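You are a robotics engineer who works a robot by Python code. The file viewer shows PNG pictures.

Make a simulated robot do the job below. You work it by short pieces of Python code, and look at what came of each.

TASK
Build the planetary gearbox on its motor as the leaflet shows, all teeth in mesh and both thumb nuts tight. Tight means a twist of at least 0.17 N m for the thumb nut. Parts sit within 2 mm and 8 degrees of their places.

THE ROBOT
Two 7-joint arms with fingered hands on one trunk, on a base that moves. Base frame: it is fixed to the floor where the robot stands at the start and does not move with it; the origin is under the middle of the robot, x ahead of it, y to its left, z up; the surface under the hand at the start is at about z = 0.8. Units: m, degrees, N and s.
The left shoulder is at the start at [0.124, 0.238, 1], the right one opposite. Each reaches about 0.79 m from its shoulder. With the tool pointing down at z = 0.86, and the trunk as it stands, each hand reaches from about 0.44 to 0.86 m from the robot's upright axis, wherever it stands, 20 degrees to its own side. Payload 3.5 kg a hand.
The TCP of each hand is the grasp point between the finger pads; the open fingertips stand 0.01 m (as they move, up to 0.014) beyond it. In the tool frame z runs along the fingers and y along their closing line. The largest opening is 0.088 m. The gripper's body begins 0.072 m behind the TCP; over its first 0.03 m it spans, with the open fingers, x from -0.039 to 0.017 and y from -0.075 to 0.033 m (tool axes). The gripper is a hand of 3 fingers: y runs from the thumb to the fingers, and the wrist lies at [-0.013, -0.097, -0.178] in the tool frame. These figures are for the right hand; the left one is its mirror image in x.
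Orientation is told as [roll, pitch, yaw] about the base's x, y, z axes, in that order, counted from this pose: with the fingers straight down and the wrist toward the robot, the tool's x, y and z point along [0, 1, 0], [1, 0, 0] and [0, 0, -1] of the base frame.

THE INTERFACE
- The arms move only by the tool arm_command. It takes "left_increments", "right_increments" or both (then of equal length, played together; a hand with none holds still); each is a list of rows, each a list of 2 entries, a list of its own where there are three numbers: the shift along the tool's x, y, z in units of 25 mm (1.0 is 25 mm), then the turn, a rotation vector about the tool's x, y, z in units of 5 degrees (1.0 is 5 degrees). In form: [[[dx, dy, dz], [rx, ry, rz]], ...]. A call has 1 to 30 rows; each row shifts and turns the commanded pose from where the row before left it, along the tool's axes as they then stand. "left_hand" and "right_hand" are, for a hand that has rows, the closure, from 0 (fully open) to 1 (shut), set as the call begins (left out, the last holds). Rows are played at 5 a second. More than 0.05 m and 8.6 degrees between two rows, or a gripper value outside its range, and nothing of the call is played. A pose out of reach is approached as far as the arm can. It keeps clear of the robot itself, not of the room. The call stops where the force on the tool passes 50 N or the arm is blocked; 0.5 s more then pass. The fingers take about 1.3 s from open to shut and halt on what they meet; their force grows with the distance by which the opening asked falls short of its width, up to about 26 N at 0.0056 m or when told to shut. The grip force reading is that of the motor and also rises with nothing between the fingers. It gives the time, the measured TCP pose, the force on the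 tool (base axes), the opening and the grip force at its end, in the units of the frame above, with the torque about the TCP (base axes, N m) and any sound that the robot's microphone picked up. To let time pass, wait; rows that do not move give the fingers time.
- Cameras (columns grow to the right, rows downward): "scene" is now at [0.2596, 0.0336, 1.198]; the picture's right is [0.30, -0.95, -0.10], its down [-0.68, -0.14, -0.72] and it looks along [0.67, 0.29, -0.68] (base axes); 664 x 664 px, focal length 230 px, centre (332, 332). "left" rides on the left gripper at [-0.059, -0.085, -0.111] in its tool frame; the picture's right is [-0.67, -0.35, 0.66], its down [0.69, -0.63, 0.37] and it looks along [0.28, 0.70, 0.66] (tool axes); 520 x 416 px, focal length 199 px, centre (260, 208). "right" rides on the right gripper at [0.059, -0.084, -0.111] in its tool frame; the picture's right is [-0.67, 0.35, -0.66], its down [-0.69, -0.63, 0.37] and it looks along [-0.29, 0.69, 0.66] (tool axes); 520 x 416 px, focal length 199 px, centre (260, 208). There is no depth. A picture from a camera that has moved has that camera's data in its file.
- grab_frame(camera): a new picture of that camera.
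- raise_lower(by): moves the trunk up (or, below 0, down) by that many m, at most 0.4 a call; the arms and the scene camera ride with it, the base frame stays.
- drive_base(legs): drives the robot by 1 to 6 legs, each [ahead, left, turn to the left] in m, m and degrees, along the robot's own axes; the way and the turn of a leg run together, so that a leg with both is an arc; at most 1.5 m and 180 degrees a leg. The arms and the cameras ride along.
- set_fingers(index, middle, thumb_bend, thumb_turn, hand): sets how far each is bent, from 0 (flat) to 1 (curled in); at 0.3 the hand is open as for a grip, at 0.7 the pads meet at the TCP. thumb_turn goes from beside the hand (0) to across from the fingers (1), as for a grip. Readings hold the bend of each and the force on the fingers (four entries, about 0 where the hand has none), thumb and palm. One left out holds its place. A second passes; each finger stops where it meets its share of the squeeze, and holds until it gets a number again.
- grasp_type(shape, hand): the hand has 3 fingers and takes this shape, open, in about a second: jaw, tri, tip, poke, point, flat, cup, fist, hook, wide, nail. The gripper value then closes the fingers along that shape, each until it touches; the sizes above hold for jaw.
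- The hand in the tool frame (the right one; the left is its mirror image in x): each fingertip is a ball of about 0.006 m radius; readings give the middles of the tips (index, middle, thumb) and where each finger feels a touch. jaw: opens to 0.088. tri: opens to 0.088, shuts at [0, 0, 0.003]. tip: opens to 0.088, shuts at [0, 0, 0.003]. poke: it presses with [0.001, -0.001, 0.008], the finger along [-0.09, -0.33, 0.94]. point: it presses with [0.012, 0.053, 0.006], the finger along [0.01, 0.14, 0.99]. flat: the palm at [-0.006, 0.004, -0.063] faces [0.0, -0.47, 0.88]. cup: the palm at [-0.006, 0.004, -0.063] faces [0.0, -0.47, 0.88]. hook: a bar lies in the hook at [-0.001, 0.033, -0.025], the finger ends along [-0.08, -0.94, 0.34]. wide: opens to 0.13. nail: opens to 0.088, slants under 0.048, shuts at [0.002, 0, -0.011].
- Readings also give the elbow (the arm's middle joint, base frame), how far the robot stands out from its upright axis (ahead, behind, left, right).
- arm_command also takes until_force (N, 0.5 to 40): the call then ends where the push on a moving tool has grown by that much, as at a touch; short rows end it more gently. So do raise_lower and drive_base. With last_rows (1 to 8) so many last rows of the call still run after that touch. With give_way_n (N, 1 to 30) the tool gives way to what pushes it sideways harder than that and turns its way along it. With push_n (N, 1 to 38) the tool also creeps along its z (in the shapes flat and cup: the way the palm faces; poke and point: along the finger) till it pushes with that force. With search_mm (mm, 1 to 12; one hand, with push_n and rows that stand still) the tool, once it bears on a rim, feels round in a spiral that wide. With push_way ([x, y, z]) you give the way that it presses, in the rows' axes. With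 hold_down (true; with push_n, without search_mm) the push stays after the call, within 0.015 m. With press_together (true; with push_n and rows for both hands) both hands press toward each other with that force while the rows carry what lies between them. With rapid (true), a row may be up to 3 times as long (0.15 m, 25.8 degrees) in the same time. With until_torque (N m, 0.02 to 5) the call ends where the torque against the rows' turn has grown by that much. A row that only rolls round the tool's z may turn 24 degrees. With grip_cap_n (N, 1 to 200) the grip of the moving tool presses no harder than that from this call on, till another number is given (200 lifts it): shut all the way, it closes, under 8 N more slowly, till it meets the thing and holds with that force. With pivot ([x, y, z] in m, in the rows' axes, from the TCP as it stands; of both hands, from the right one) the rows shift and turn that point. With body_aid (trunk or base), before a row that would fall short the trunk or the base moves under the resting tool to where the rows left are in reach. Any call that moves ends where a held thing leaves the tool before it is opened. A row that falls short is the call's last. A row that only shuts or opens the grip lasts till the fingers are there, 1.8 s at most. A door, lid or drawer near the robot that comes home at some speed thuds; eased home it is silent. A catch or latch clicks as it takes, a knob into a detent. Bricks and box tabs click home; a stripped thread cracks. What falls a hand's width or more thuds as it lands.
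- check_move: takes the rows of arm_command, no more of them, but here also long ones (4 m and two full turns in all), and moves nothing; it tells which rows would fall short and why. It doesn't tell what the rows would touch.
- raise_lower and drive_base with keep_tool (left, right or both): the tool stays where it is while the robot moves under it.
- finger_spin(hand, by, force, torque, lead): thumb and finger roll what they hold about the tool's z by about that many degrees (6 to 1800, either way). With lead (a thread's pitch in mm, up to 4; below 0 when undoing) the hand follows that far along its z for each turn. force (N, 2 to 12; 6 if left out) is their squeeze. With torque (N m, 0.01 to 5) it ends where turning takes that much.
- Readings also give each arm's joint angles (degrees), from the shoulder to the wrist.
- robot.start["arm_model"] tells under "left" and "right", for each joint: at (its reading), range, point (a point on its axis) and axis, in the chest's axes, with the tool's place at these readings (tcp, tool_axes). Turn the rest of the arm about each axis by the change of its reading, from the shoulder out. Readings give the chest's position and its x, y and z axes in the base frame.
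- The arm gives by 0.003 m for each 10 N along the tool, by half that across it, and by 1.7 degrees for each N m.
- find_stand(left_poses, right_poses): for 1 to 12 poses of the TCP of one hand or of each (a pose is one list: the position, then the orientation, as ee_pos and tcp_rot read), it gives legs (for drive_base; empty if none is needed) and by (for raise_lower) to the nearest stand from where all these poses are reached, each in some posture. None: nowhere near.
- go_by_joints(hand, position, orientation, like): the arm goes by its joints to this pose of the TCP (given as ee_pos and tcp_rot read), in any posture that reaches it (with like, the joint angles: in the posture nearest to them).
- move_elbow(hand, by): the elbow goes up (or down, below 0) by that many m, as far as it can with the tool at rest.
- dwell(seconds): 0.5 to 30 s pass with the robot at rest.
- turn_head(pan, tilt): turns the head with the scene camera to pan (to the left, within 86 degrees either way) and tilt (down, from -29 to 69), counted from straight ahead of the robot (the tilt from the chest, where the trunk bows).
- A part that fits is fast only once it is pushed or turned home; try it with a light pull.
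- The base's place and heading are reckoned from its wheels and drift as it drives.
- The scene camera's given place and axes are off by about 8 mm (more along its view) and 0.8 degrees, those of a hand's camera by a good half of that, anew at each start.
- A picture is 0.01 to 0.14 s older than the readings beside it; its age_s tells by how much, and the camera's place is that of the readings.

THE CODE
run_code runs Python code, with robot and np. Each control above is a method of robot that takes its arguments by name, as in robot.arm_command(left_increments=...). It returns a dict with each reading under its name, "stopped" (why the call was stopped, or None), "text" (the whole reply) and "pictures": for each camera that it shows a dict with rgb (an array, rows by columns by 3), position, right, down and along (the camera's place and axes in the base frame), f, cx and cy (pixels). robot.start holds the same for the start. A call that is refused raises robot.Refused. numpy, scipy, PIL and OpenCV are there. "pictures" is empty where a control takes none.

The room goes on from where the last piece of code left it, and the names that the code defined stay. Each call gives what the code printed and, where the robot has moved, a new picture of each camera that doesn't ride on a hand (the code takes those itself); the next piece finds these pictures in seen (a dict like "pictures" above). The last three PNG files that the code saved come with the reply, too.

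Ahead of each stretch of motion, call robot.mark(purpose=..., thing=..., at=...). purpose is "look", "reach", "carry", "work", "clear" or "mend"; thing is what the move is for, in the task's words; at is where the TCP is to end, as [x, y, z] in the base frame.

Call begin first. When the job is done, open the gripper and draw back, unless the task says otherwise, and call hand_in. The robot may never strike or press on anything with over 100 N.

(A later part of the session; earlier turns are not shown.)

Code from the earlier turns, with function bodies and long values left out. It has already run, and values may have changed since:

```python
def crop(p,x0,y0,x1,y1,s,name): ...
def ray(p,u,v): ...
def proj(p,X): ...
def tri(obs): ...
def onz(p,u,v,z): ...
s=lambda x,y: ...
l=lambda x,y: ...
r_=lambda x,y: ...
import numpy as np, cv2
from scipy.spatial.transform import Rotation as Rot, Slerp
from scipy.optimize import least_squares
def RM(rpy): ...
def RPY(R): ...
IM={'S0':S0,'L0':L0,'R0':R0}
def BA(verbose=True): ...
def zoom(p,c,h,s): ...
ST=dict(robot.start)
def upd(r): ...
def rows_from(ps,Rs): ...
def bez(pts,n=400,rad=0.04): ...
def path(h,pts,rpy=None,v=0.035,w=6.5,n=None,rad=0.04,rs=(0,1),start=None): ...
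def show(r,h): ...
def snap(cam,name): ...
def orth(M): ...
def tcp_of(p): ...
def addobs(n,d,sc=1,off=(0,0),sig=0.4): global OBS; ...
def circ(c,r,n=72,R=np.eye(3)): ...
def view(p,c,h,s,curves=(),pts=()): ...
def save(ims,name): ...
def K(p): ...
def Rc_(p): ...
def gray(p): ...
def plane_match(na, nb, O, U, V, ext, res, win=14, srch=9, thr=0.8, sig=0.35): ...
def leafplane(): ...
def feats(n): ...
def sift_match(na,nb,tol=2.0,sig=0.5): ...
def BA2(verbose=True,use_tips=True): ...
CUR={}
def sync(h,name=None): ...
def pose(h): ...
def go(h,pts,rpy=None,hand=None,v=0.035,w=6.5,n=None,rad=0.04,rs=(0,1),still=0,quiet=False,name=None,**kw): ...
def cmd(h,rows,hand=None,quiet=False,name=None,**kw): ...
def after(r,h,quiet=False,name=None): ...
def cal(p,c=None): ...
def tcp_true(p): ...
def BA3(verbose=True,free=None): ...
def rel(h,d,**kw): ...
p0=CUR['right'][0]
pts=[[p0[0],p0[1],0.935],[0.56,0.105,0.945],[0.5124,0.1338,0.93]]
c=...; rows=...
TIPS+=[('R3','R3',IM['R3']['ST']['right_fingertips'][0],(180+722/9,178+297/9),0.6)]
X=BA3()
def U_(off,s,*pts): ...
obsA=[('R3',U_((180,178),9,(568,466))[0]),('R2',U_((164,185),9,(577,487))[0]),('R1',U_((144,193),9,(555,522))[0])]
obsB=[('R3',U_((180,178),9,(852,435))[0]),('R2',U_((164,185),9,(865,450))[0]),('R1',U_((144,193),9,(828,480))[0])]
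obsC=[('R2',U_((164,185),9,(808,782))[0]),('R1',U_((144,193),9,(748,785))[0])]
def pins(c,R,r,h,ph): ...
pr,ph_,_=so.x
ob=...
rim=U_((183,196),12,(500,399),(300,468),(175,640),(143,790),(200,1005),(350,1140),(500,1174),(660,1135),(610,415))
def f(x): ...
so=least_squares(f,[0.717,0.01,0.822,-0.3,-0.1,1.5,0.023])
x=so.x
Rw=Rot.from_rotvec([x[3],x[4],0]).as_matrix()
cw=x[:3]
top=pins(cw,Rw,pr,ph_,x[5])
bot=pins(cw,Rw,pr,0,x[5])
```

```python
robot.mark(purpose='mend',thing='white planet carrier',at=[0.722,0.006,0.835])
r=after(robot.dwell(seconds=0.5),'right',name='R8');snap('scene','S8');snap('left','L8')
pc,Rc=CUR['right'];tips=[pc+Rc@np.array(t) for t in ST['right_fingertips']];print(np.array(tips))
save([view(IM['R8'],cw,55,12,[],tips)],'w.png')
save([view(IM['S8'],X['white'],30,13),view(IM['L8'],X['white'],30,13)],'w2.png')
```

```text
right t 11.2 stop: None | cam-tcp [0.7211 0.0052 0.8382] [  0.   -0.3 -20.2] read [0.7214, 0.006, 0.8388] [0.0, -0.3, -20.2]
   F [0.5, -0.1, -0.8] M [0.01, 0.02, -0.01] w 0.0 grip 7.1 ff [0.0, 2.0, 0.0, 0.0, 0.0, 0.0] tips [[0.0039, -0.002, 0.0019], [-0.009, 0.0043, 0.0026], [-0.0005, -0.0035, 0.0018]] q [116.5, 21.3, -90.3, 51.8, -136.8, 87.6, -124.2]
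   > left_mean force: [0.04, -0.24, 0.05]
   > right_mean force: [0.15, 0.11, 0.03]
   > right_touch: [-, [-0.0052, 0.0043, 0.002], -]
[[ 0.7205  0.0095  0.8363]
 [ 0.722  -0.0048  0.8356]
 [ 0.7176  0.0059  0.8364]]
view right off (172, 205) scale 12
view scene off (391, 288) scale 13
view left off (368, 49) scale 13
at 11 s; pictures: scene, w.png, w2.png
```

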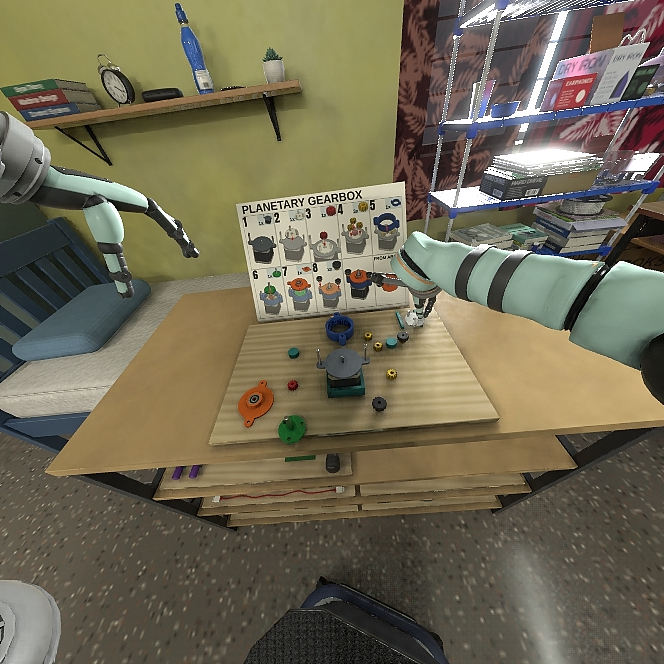

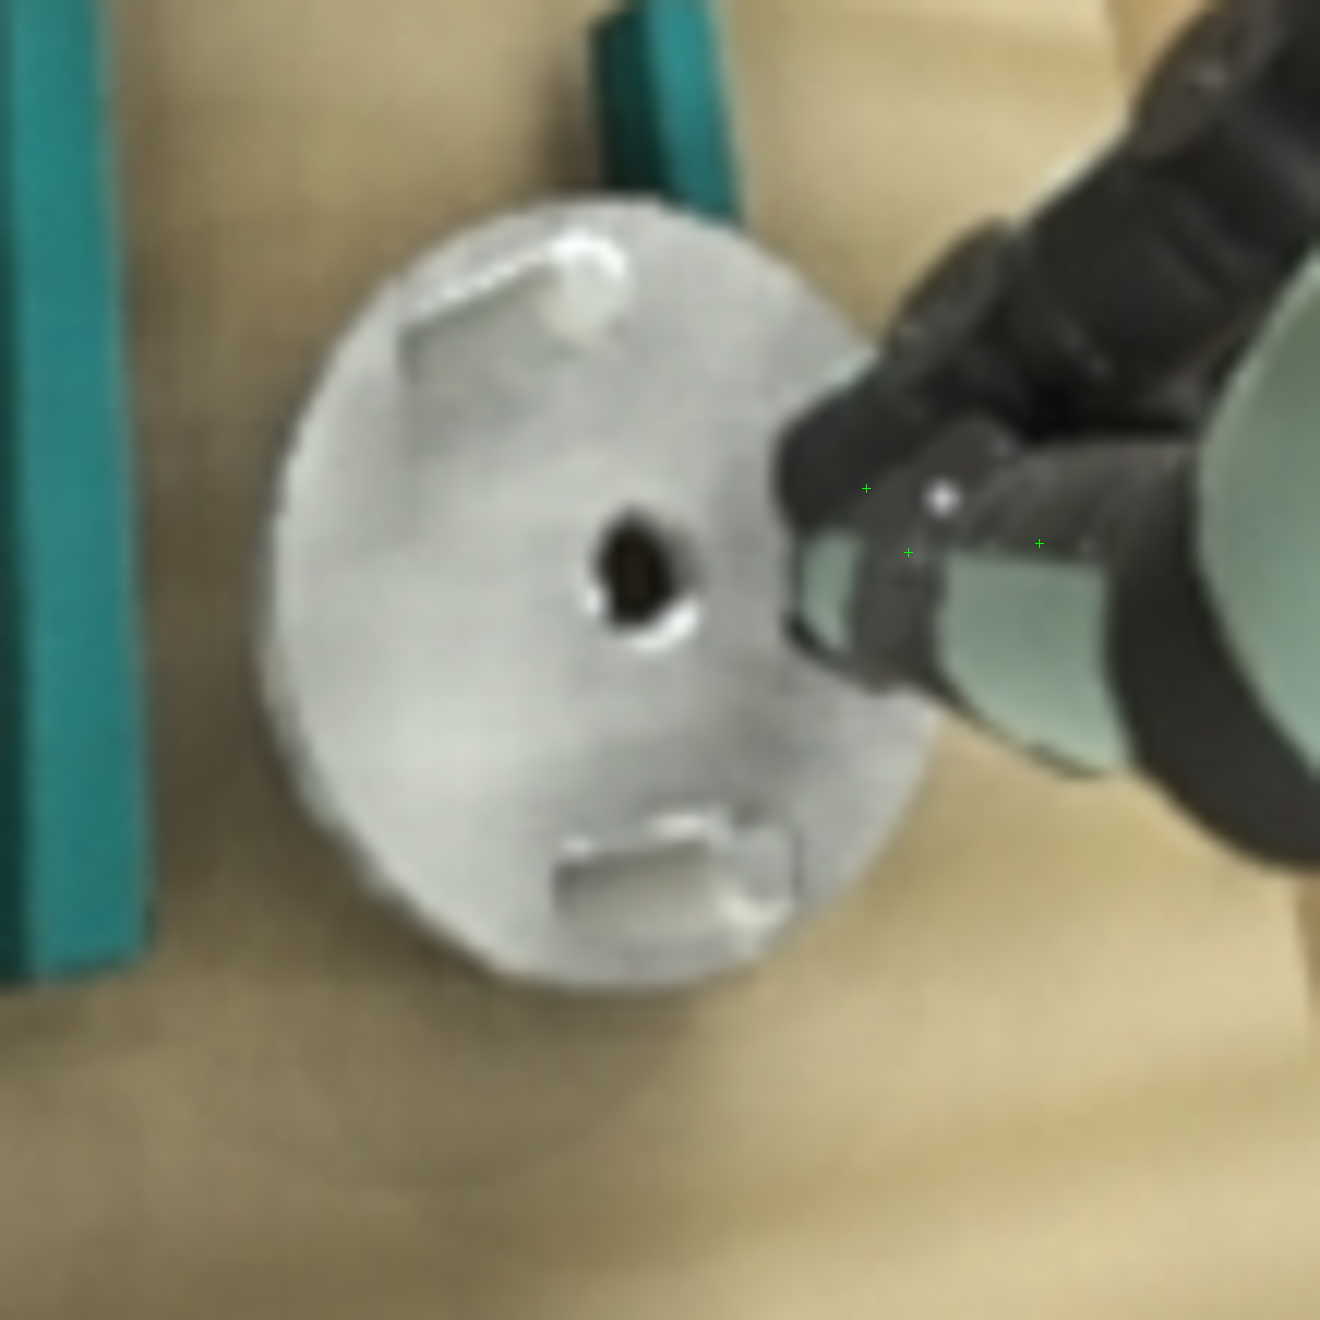

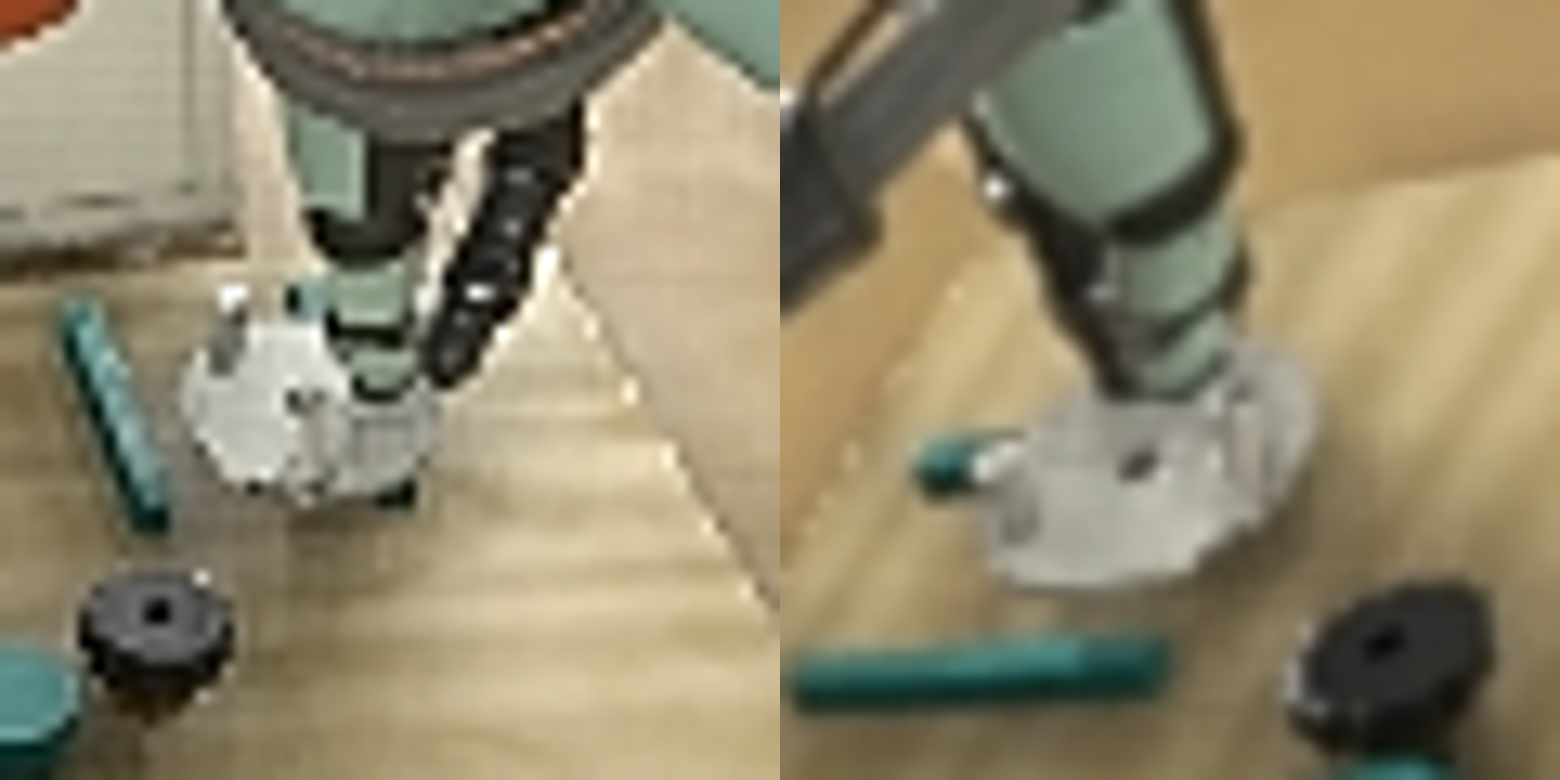

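```python
r=after(robot.dwell(seconds=0.5),'right',name='R9');snap('scene','S9');snap('left','L9')
print(r['text'])
pc,Rc=CUR['right'];tips=[pc+Rc@np.array(t) for t in ST['right_fingertips']];print(np.array(tips))
save([view(IM['R9'],cw,55,12,[],tips)],'w.png')
save([view(IM['S9'],X['white'],30,13),view(IM['L9'],X['white'],30,13)],'w2.png')
```

```text
right t 11.7 stop: None | cam-tcp [0.7211 0.0052 0.8383] [  0.   -0.3 -20.2] read [0.7214, 0.0061, 0.8389] [0.0, -0.3, -20.2]
   F [0.3, -0.4, 0.6] M [0.01, 0.03, 0.01] w 0.0 grip 9.8 ff [0.0, 0.0, 0.1, 0.0, 0.0, 0.1] tips [[0.0042, -0.0029, 0.002], [-0.0098, 0.0016, 0.0017], [-0.0025, -0.0019, 0.0015]] q [116.5, 21.3, -90.3, 51.8, -136.8, 87.6, -124.2]
   > left_mean force: [-0.06, -0.01, 0.13]
   > right_mean force: [-0.01, -0.11, -0.03]
time_s: 11.7
left_ee_pos: [0.4444, 0.3336, 1.0802]
left_tcp_rot: [-0.2, 0.1, 0.2]
left_ft_force: [-0.1, 0.2, -0.1]
left_mean force: [-0.06, -0.01, 0.13]
left_moment: [0.03, -0.03, -0.01]
left_width: 0.088
left_finger_force: 0.1
left_shape: jaw
left_bend: [0.3, 0.3, 0.3, 0.97]
left_finger forces: [0.0, 0.0, 0.1, 0.0, 0.0, 0.1]
left_fingertips: [[-0.0051, 0.0486, 0.0016], [0.0094, 0.0505, 0.0031], [-0.0009, -0.0501, 0.0008]]
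left_joint angles: [57.8, 128.5, -6.2, 116.9, 141.1, -85.8, 60.4]
left_elbow: [0.1059, 0.4813, 1.1748]
right_ee_pos: [0.7214, 0.0061, 0.8389]
right_tcp_rot: [0.0, -0.3, -20.2]
right_ft_force: [0.3, -0.4, 0.6]
right_mean force: [-0.01, -0.11, -0.03]
right_moment: [0.01, 0.03, 0.01]
right_width: 0.0
right_finger_force: 9.8
right_shape: jaw
right_bend: [0.72, 0.72, 0.72, 1.0]
right_finger forces: [0.0, 0.0, 0.1, 0.0, 0.0, 0.1]
right_fingertips: [[0.0042, -0.0029, 0.002], [-0.0098, 0.0016, 0.0017], [-0.0025, -0.0019, 0.0015]]
right_joint angles: [116.5, 21.3, -90.3, 51.8, -136.8, 87.6, -124.2]
right_elbow: [0.4276, -0.1825, 1.0492]
trunk travel left (down, up): [-0.1, 0.354]
robot x, y, heading: [-0.0007, -0.0005, 0.2]
stands out: [0.758, 0.241, 0.563, 0.299]
chest position: [0.0714, 0.0016, 1.0093]
chest axes: [[0.9448, -0.0005, -0.3275], [0.0, 1.0, -0.0015], [0.3275, 0.0014, 0.9448]]
head pan, tilt: [18.7, 25.1]
[[ 0.7198  0.0101  0.8363]
 [ 0.7192 -0.0046  0.8366]
 [ 0.7184  0.0035  0.8368]]
view right off (172, 205) scale 12
view scene off (391, 288) scale 13
view left off (368, 49) scale 13
at 12 s; pictures: scene, w.png, w2.png
```

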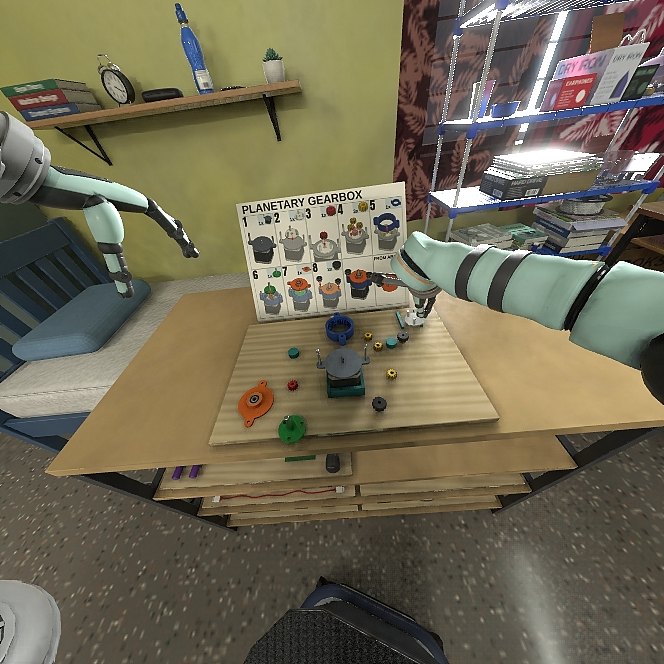

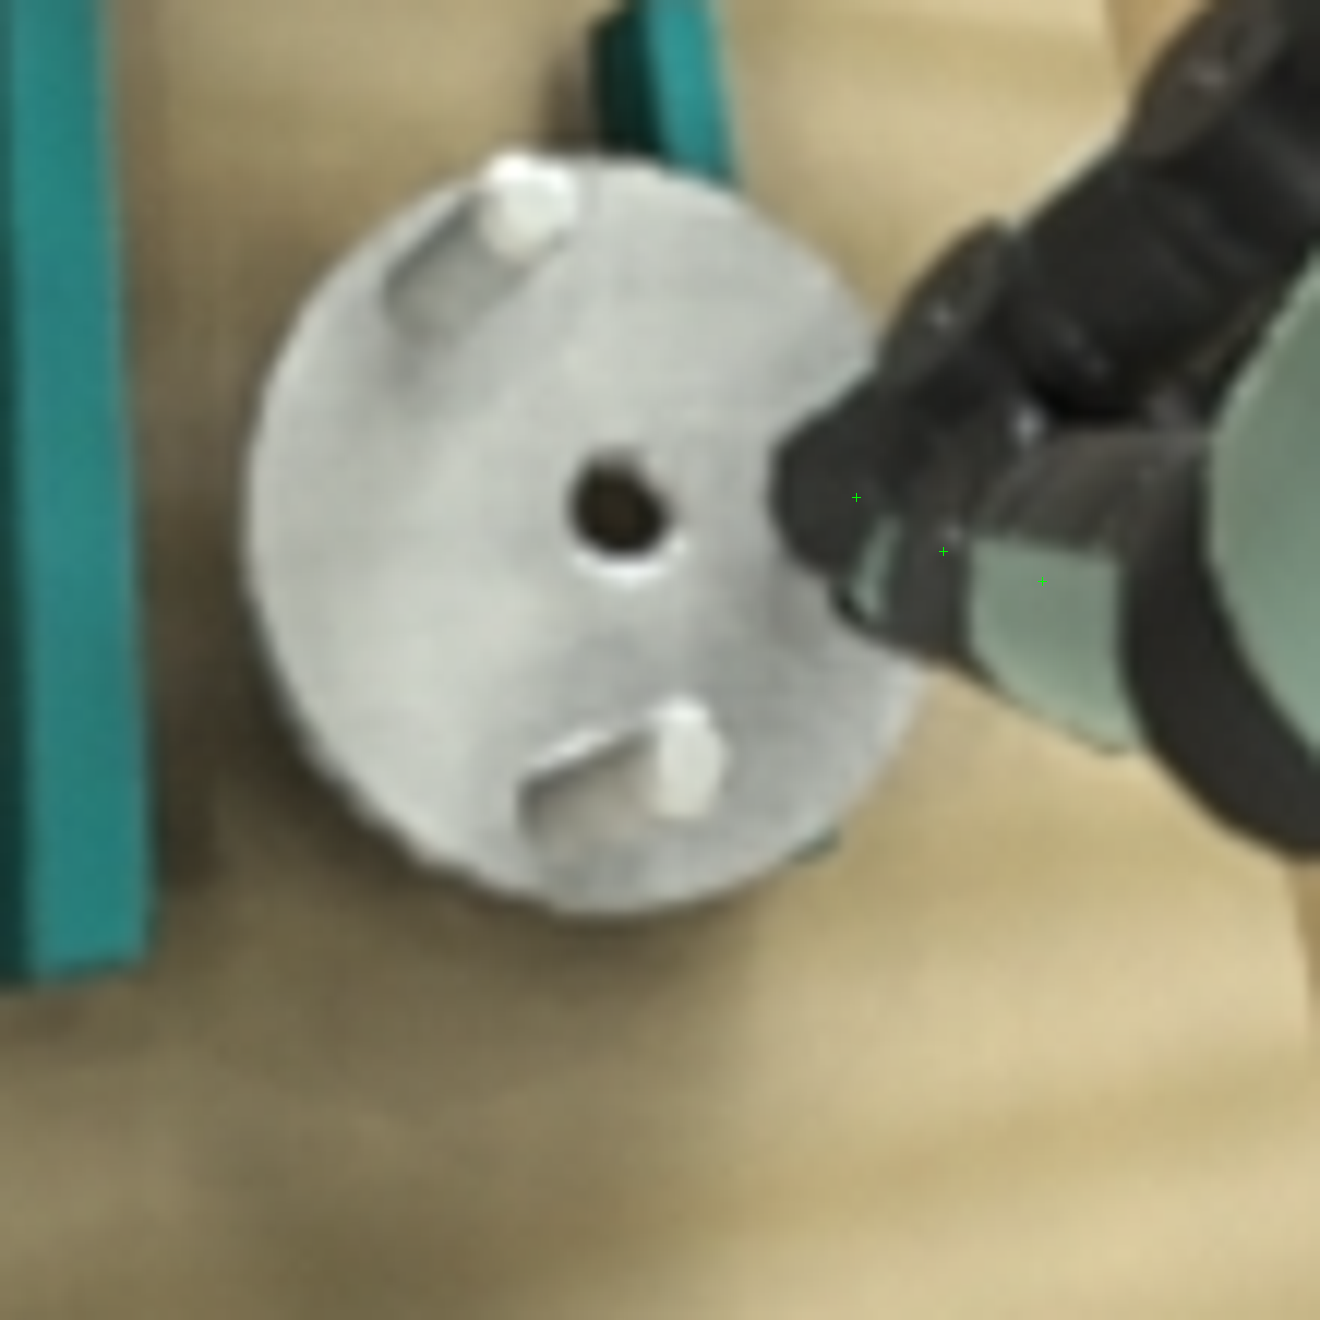

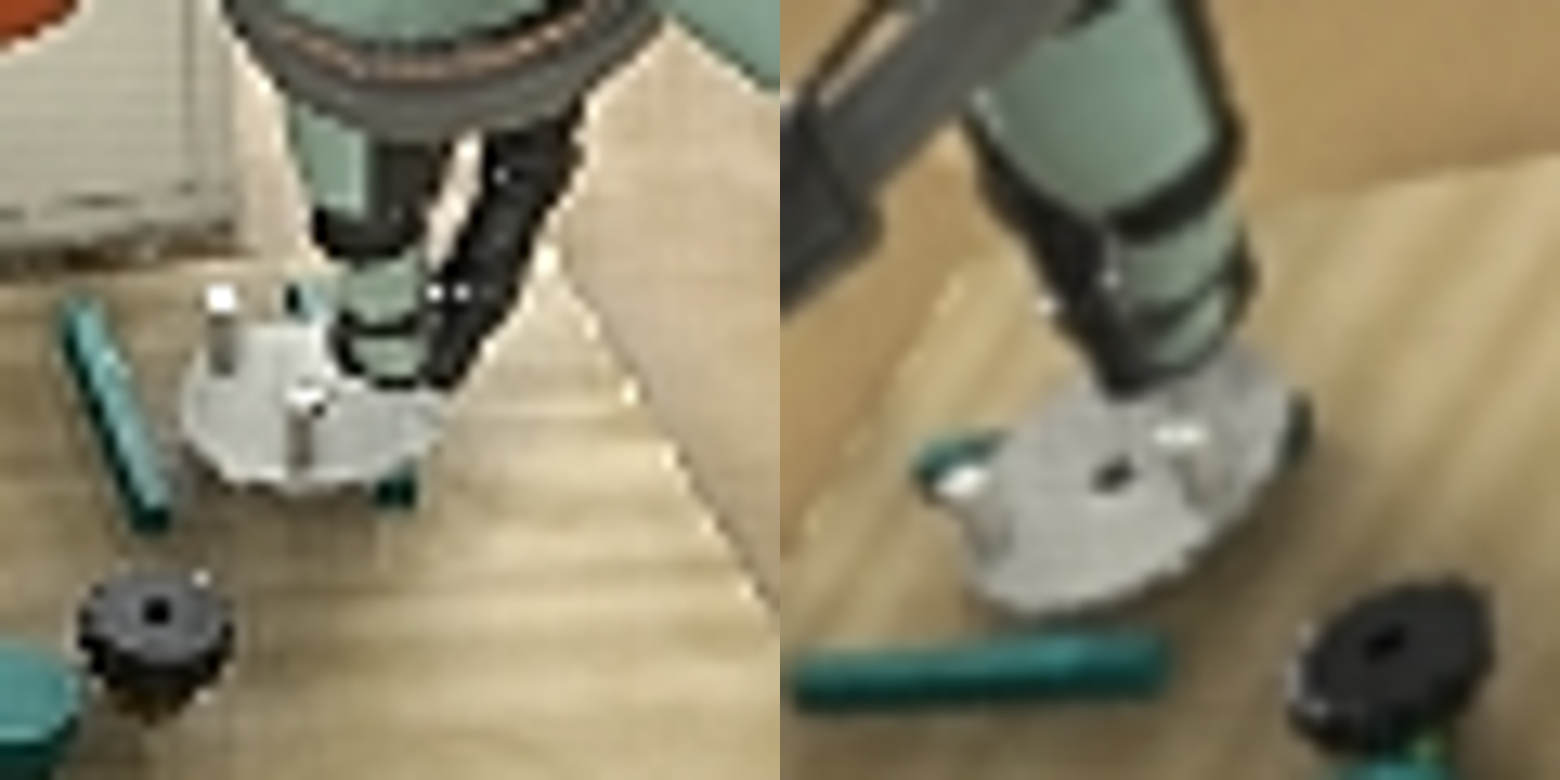

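```python
robot.mark(purpose='mend',thing='white planet carrier',at=[0.72,0.01,0.862])
r=rel('right',[0,0.003,0.024],v=0.012)
r=after(robot.grasp_type(shape='tip',hand='right'),'right',name='R10');snap('scene','S10');snap('left','L10')
print(r['right_bend'])
pc,Rc=CUR['right'];tips=[pc+Rc@np.array(t) for t in ST['right_fingertips']];print(np.array(tips))
crop(IM['R10'],0,0,520,416,3,'r.png')
save([view(IM['R10'],cw,45,14,[],tips)],'w.png')
save([view(IM['S10'],X['white'],30,13),view(IM['L10'],X['white'],30,13)],'w2.png')
```

```text
right t 12.8 stop: None | cam-tcp [0.7209 0.0079 0.8629] [ -0.   -0.3 -20.2] read [0.7209, 0.007, 0.8644] [0.0, -0.3, -20.1]
   F [0.0, 0.1, -0.2] M [0.0, 0.0, 0.01] w 0.0 grip 10.5 ff [0.0, 0.0, 0.0, 0.0, 0.0, 0.0] tips [[0.0056, -0.0016, 0.003], [-0.0091, 0.0013, 0.0024], [-0.0014, -0.0003, 0.0006]] q [119.0, 21.5, -90.2, 51.0, -135.3, 89.3, -126.4]
   > right joints allow a turn about the tool's z of: [20.0, -50.0]
right t 13.7 stop: None | cam-tcp [0.7209 0.0081 0.8626] [ -0.   -0.3 -20.2] read [0.7208, 0.0071, 0.864] [0.0, -0.3, -20.2]
   F [-1.2, -0.6, 0.0] M [-0.02, 0.02, -0.01] w 0.0802 grip 0.0 ff [0.1, 0.0, 0.0, 0.0, 0.1, 0.1] tips [[0.0009, 0.0451, 0.0034], [-0.0074, -0.0041, -0.0382], [0.0001, -0.0469, 0.0015]] q [119.0, 21.5, -90.2, 51.0, -135.3, 89.4, -126.4]
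[0.33, 0.92, 0.32, 0.98]
[[ 0.7635 -0.0066  0.8594]
 [ 0.7143  0.0027  0.9008]
 [ 0.6769  0.0245  0.8608]]
view right off (169, 221) scale 14
view scene off (391, 288) scale 13
view left off (368, 49) scale 13
at 14 s; pictures: scene, r.png, w.png, w2.png
```

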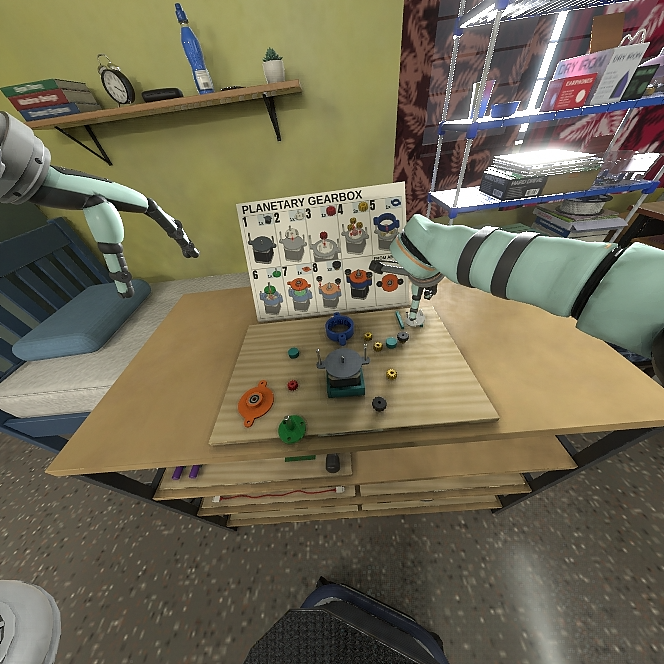

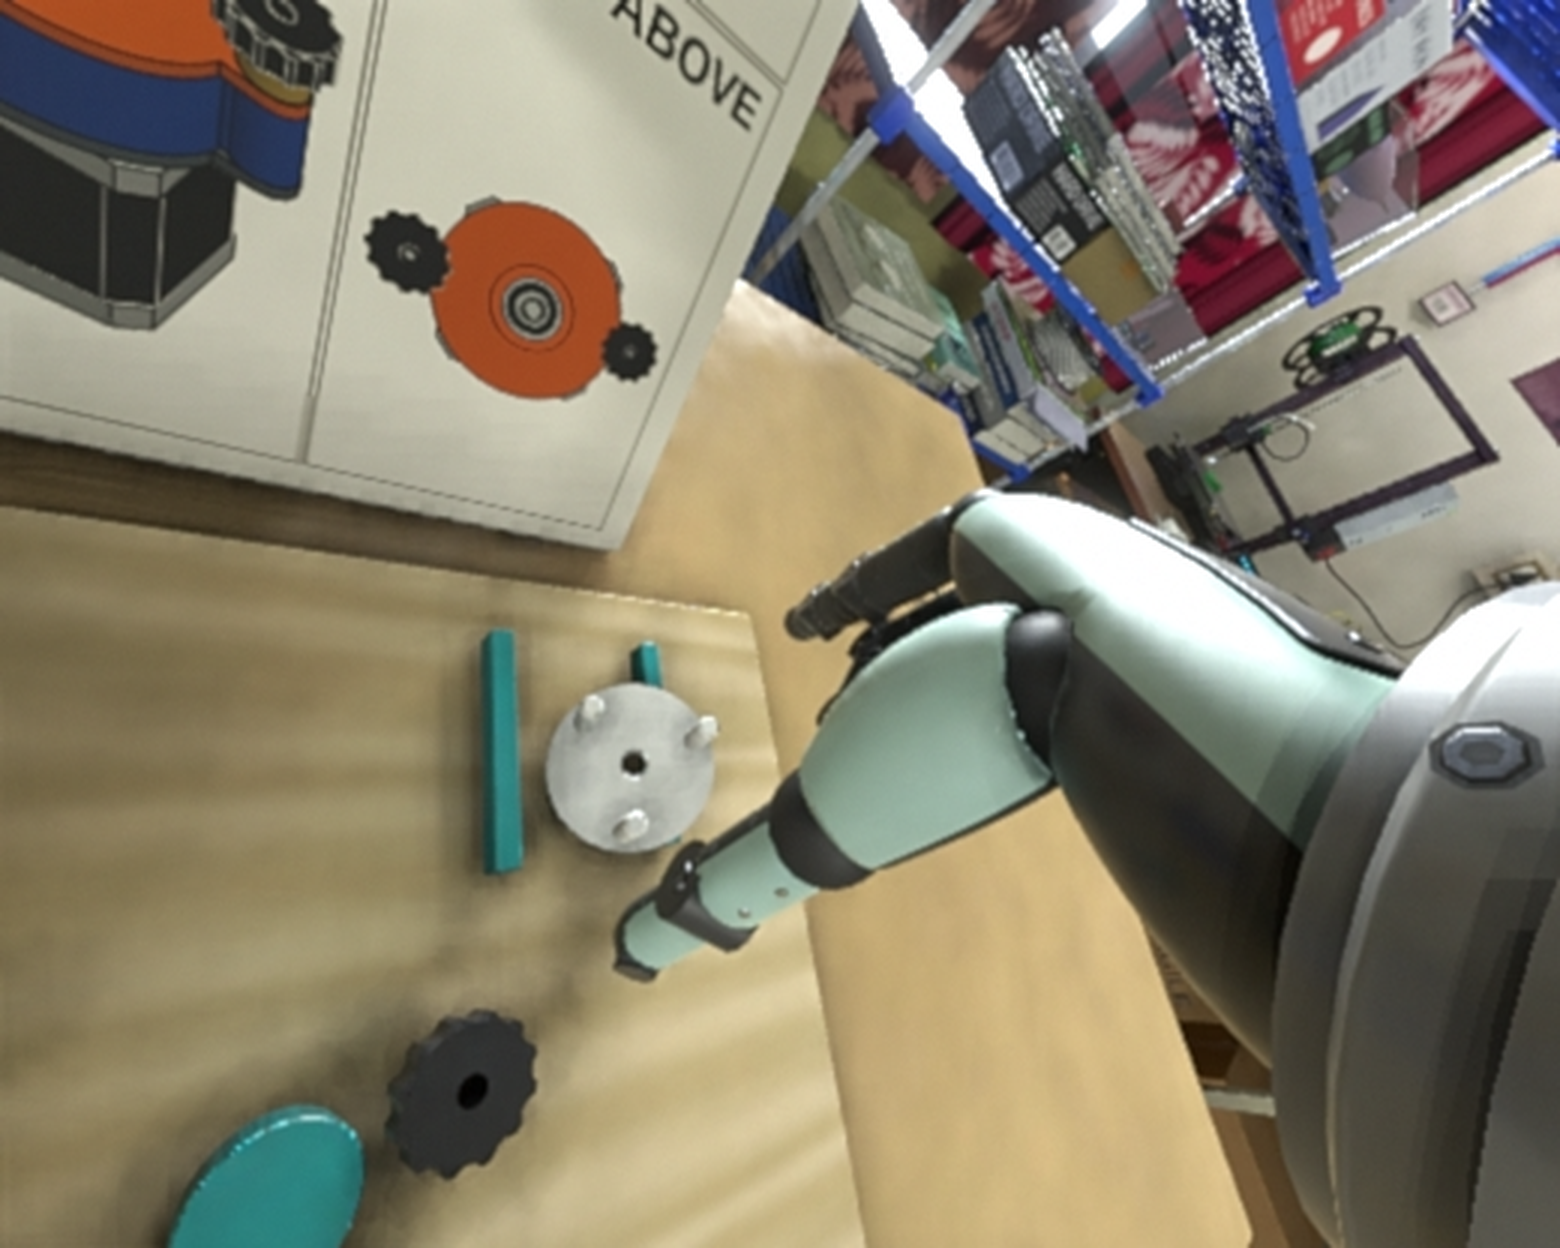

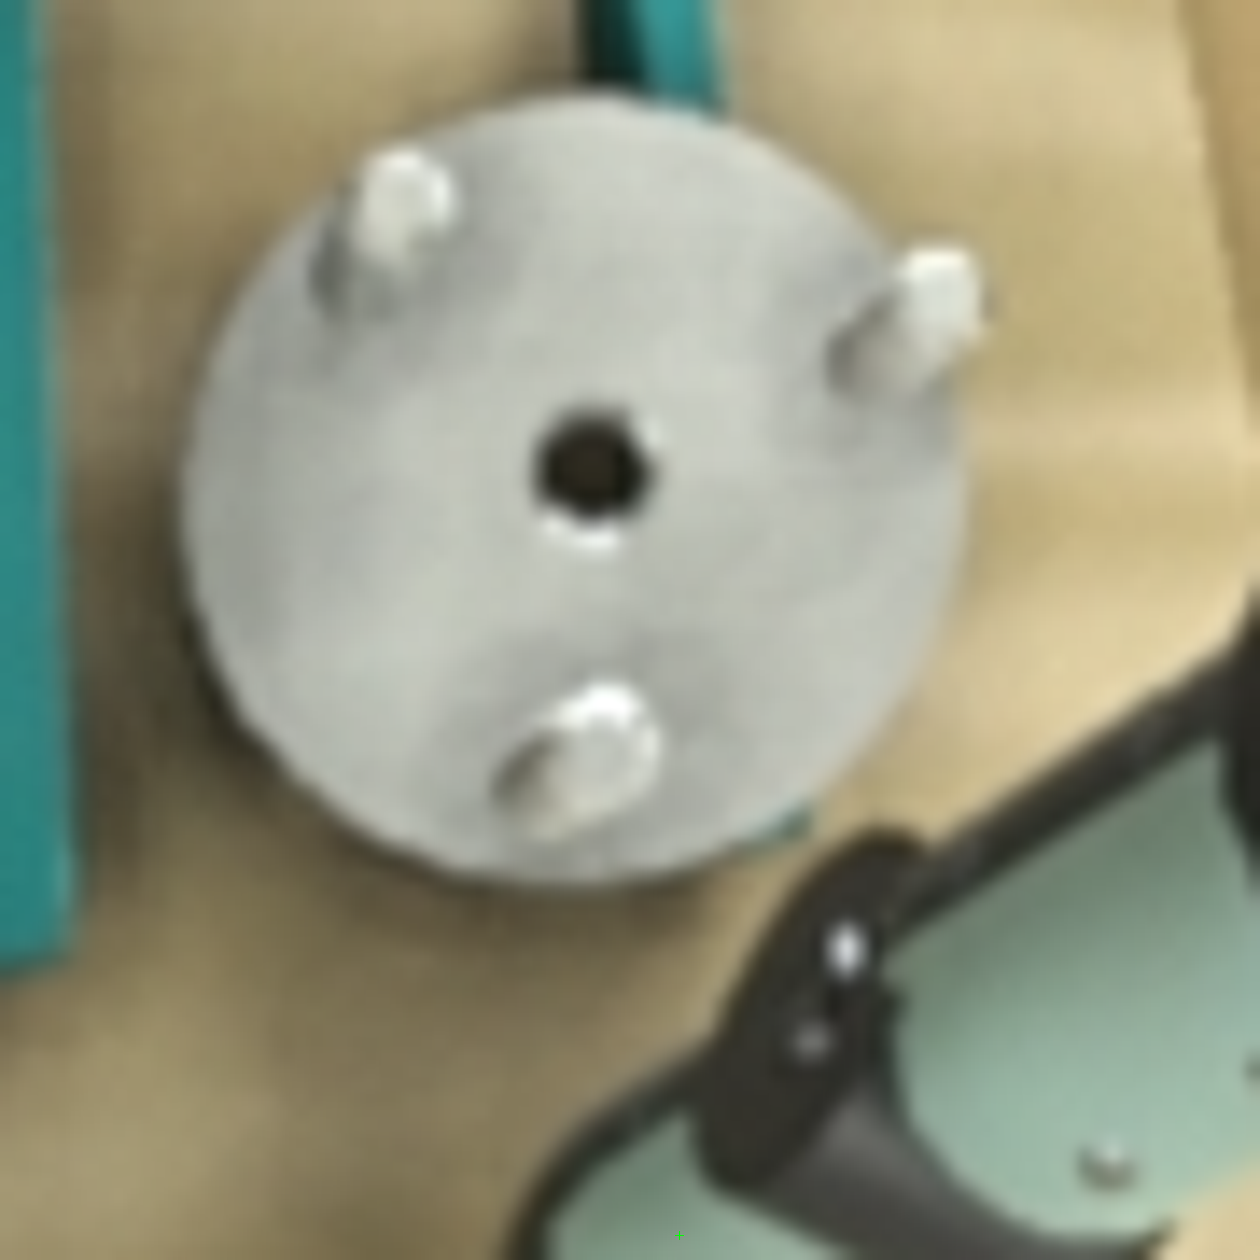

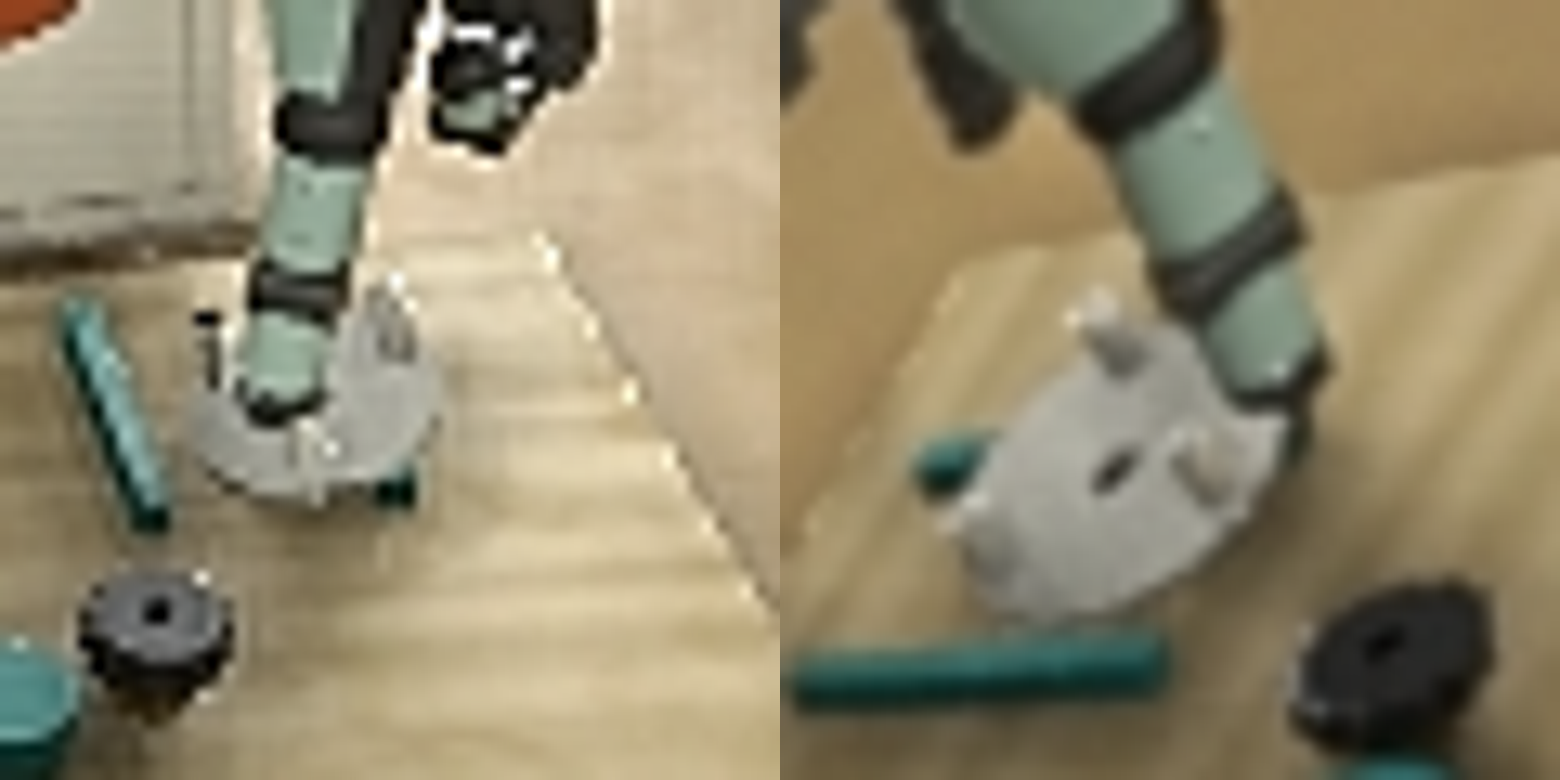

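```python
print(sift_match('R1','R10',tol=3),sift_match('R3','R10',tol=3))
addobs('R10',{'nut1':(473,1091)},3)
X=BA3(verbose=['R10'])
ob=[('R10',U_((169,221),14,(594,470),(408,197),(940,295),(607,742))),('L10',U_((368,49),13,(1113-780,473),(968-780,518),(1093-780,307),(1190-780,445))),('S10',[None]+U_((391,288),13,(207,318),(383,285),(312,438)))]
rim=U_((169,221),14,(600,92),(250,290),(182,500),(240,720),(400,850),(560,886),(730,845),(900,700),(968,470),(850,210),(720,120))
def fitw(ob,rimn,rim,x0,fixR=None):
    def f(x):
        R=Rot.from_rotvec([x[3],x[4],0]).as_matrix();c=x[:3];pp=[c]+pins(c,R,x[7],x[8],x[5]);res=[]
        for n,us in ob:
            for a,u in zip(pp,us):
                if u is not None: res+=list(proj(cal(IM[n]),a)-u)
        q=cal(IM[rimn]);nn=R[:,2]
        for u in rim:
            d=ray(q,*u);P_=q['position']+d*((c-q['position'])@nn)/(d@nn);res.append((np.linalg.norm(P_-c)-x[6])*1200)
        res+=[(x[7]-0.018)/0.0003,(x[8]-0.016)/0.001]
        if fixR: res+=[(x[6]-fixR)/0.0001]
        return res
    so=least_squares(f,x0,x_scale=[.001]*3+[.05]*3+[.001]*3);print(so.x,np.round(so.fun,1));x=so.x
    Rw=Rot.from_rotvec([x[3],x[4],0]).as_matrix();print('normal',Rw[:,2],np.degrees(np.arccos(Rw[2,2])),np.degrees(np.arctan2(Rw[1,2],Rw[0,2])),'phase',np.degrees(x[5]))
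    return x,Rw
x,Rw=fitw(ob,'R10',rim,[0.72,0.018,0.821,-0.28,-0.1,1.2,0.0234,0.018,0.016]);cw=x[:3];xw=x
top=pins(cw,Rw,x[7],x[8],x[5]);bot=pins(cw,Rw,x[7],0,x[5]);print(np.array(top),np.array(bot),circ(cw,x[6],R=Rw)[:,2].min())
save([view(IM['R10'],cw,45,14,[circ(cw,x[6],R=Rw)]+[circ(t,0.003,20,Rw) for t in top+bot],top+bot)],'w.png')
```

```text
330 326
scene [2.  0.2 5.2] [ 0.4  -0.76 -0.44] sd [1.5 1.4 1.7] [0.13 0.13 0.19]
left [-0.1  0.4 -0.9] [ 0.51  0.23 -0.27] sd [1.6 1.6 1.7] [0.16 0.16 0.19]
right [ 3.7 -0.1  2.9] [-0.01 -0.2   0.21] sd [0.8 0.6 1.5] [0.15 0.16 0.19]
dz 0.0 named rms 0.34537542998079485 pairs 2913 0.2540360750012626 tips [ 0.1 -0.3  0.3  0.   0.3 -0.4  0.5  0.6  0.2 -0.1 -0.4 -0.7 -0.6  0.7  0.6  0. ]
  R10 [-0.2 -0.1  0.2] [-0.02 -0.02  0.01] [0.7207 0.008  0.8628]
[ 0.7215  0.0168  0.8202 -0.2846 -0.1002  1.1496  0.0237  0.0181  0.0163] [ 0.1 -0.3 -0.5  0.5 -0.1  0.3 -0.3  0.1  0.6 -0.2  0.2 -0.4  0.5  0.2  0.  -0.6  0.3  0.6  0.5  0.9 -0.6 -1.9  0.3 -0.8 -0.2  0.5  0.3  0.3 -0.1 -0.1  0.1
 -0.4  0.   0.3  0.3]
normal [-0.0987  0.2803  0.9548] 17.28606344096495 109.40262498359584 phase 65.86493918839479
[[0.7275 0.0373 0.8318]
 [0.7302 0.0074 0.8409]
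 [0.7019 0.0193 0.8345]] [[0.7291 0.0327 0.8163]
 [0.7318 0.0029 0.8253]
 [0.7036 0.0148 0.8189]] 0.813145676474456
view right off (167, 209) scale 14
at 14 s; pictures: w.png
```

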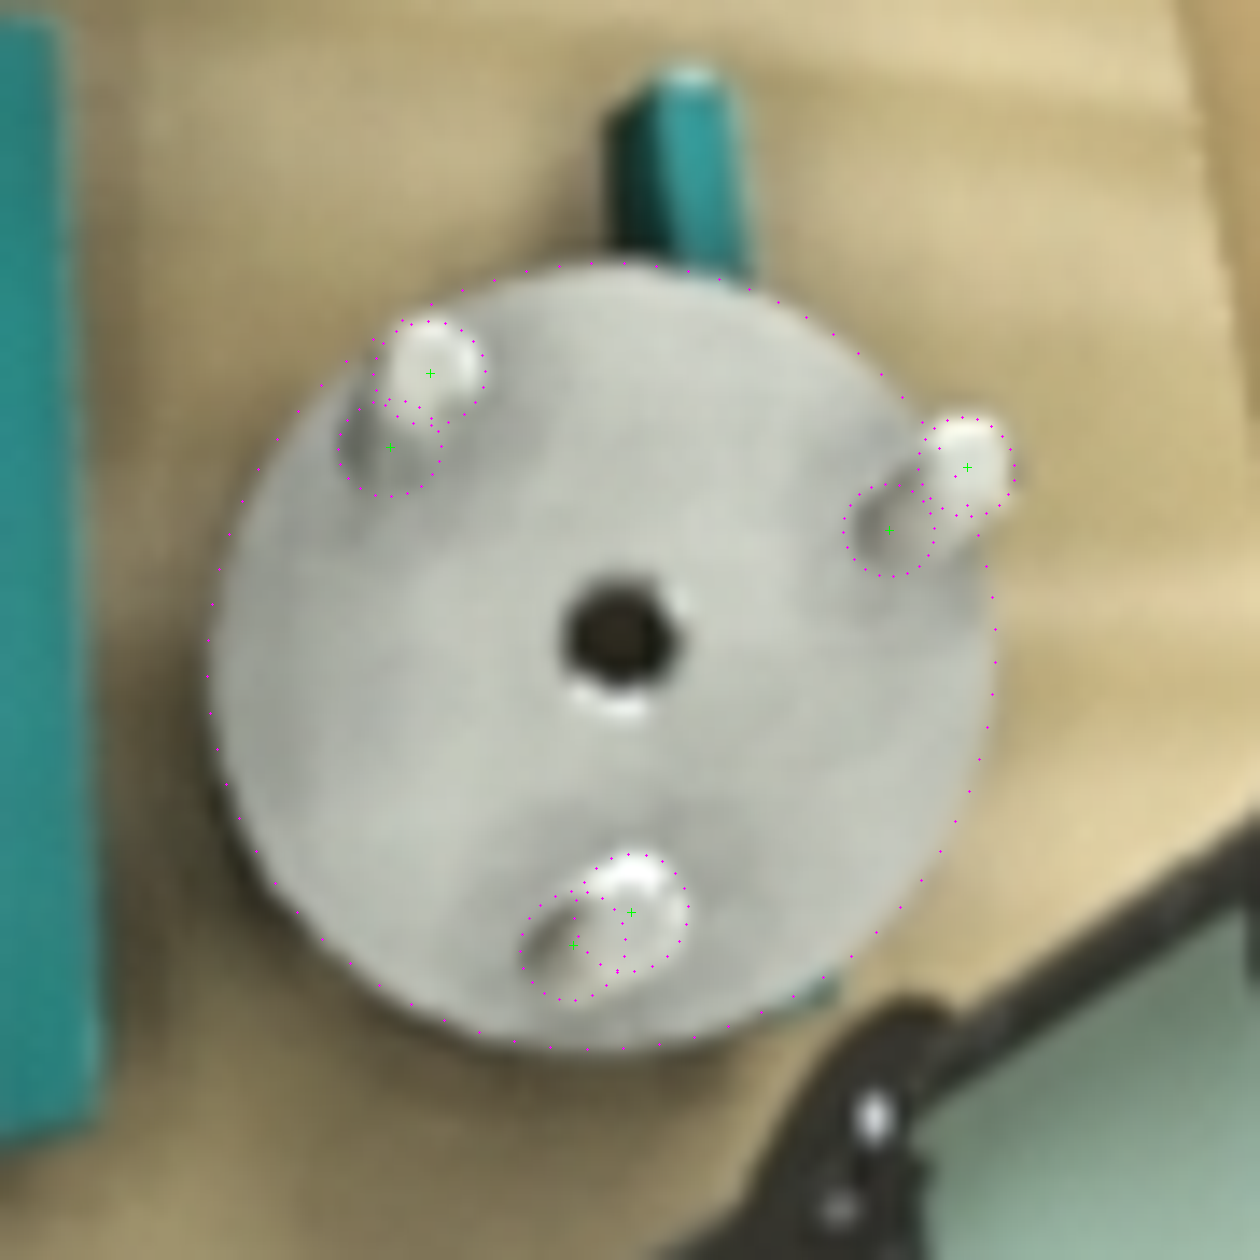

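```python
nrm=Rw[:,2];yt=(cw-bot[2]);yt/=np.linalg.norm(yt);zt=-nrm;Rg_=np.stack([np.cross(yt,zt),yt,zt],1)
rpyC=RPY(Rg_);tgtC=bot[2]+nrm*0.0125-Rg_[:,0]*0.0004;print(rpyC,tgtC)
rows=path('right',[tgtC+nrm*0.022],rpyC,v=0.012,w=6)
c=robot.check_move(right_increments=rows)['text'];print(len(rows),c)
if c.startswith('every row'):
    robot.mark(purpose='mend',thing='white planet carrier',at=[float(a) for a in tgtC])
    r=cmd('right',rows,hand=0.78,name='R11')
    pc,Rc=CUR['right'];tips=[pc+Rc@np.array(t) for t in ST['right_fingertips']]
    save([view(IM['R11'],cw,55,12,[circ(cw,x[6],R=Rw)]+[circ(t,0.003,20,Rw) for t in top],top+tips)],'w.png')
```

```text
[-16.8333  -3.9885   6.4553] [0.7024 0.0179 0.831 ]
8 every row is in reach
right fingertips at the last pose, as now bent (base frame): [[0.748, 0.029, 0.853], [0.694, 0.028, 0.891], [0.652, 0.019, 0.847]]
right t 15.9 stop: None | cam-tcp [0.6992 0.0254 0.8527] [-16.7  -3.9   6.6] read [0.6989, 0.0264, 0.8519] [-16.8, -4.1, 6.7]
   F [0.4, -0.4, 0.1] M [0.0, 0.02, -0.01] w 0.0186 grip 0.0 ff [0.1, 0.0, 0.0, 0.0, 0.0, 0.0] tips [[0.0011, 0.0152, 0.0032], [-0.0068, -0.0033, -0.0407], [-0.0005, -0.0155, 0.0029]] q [121.4, 22.3, -96.1, 62.2, -137.6, 83.0, -140.8]
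   > right joints allow a turn about the tool's z of: [40.0, -30.0]
view right off (180, 186) scale 12
at 16 s; pictures: scene, w.png
```

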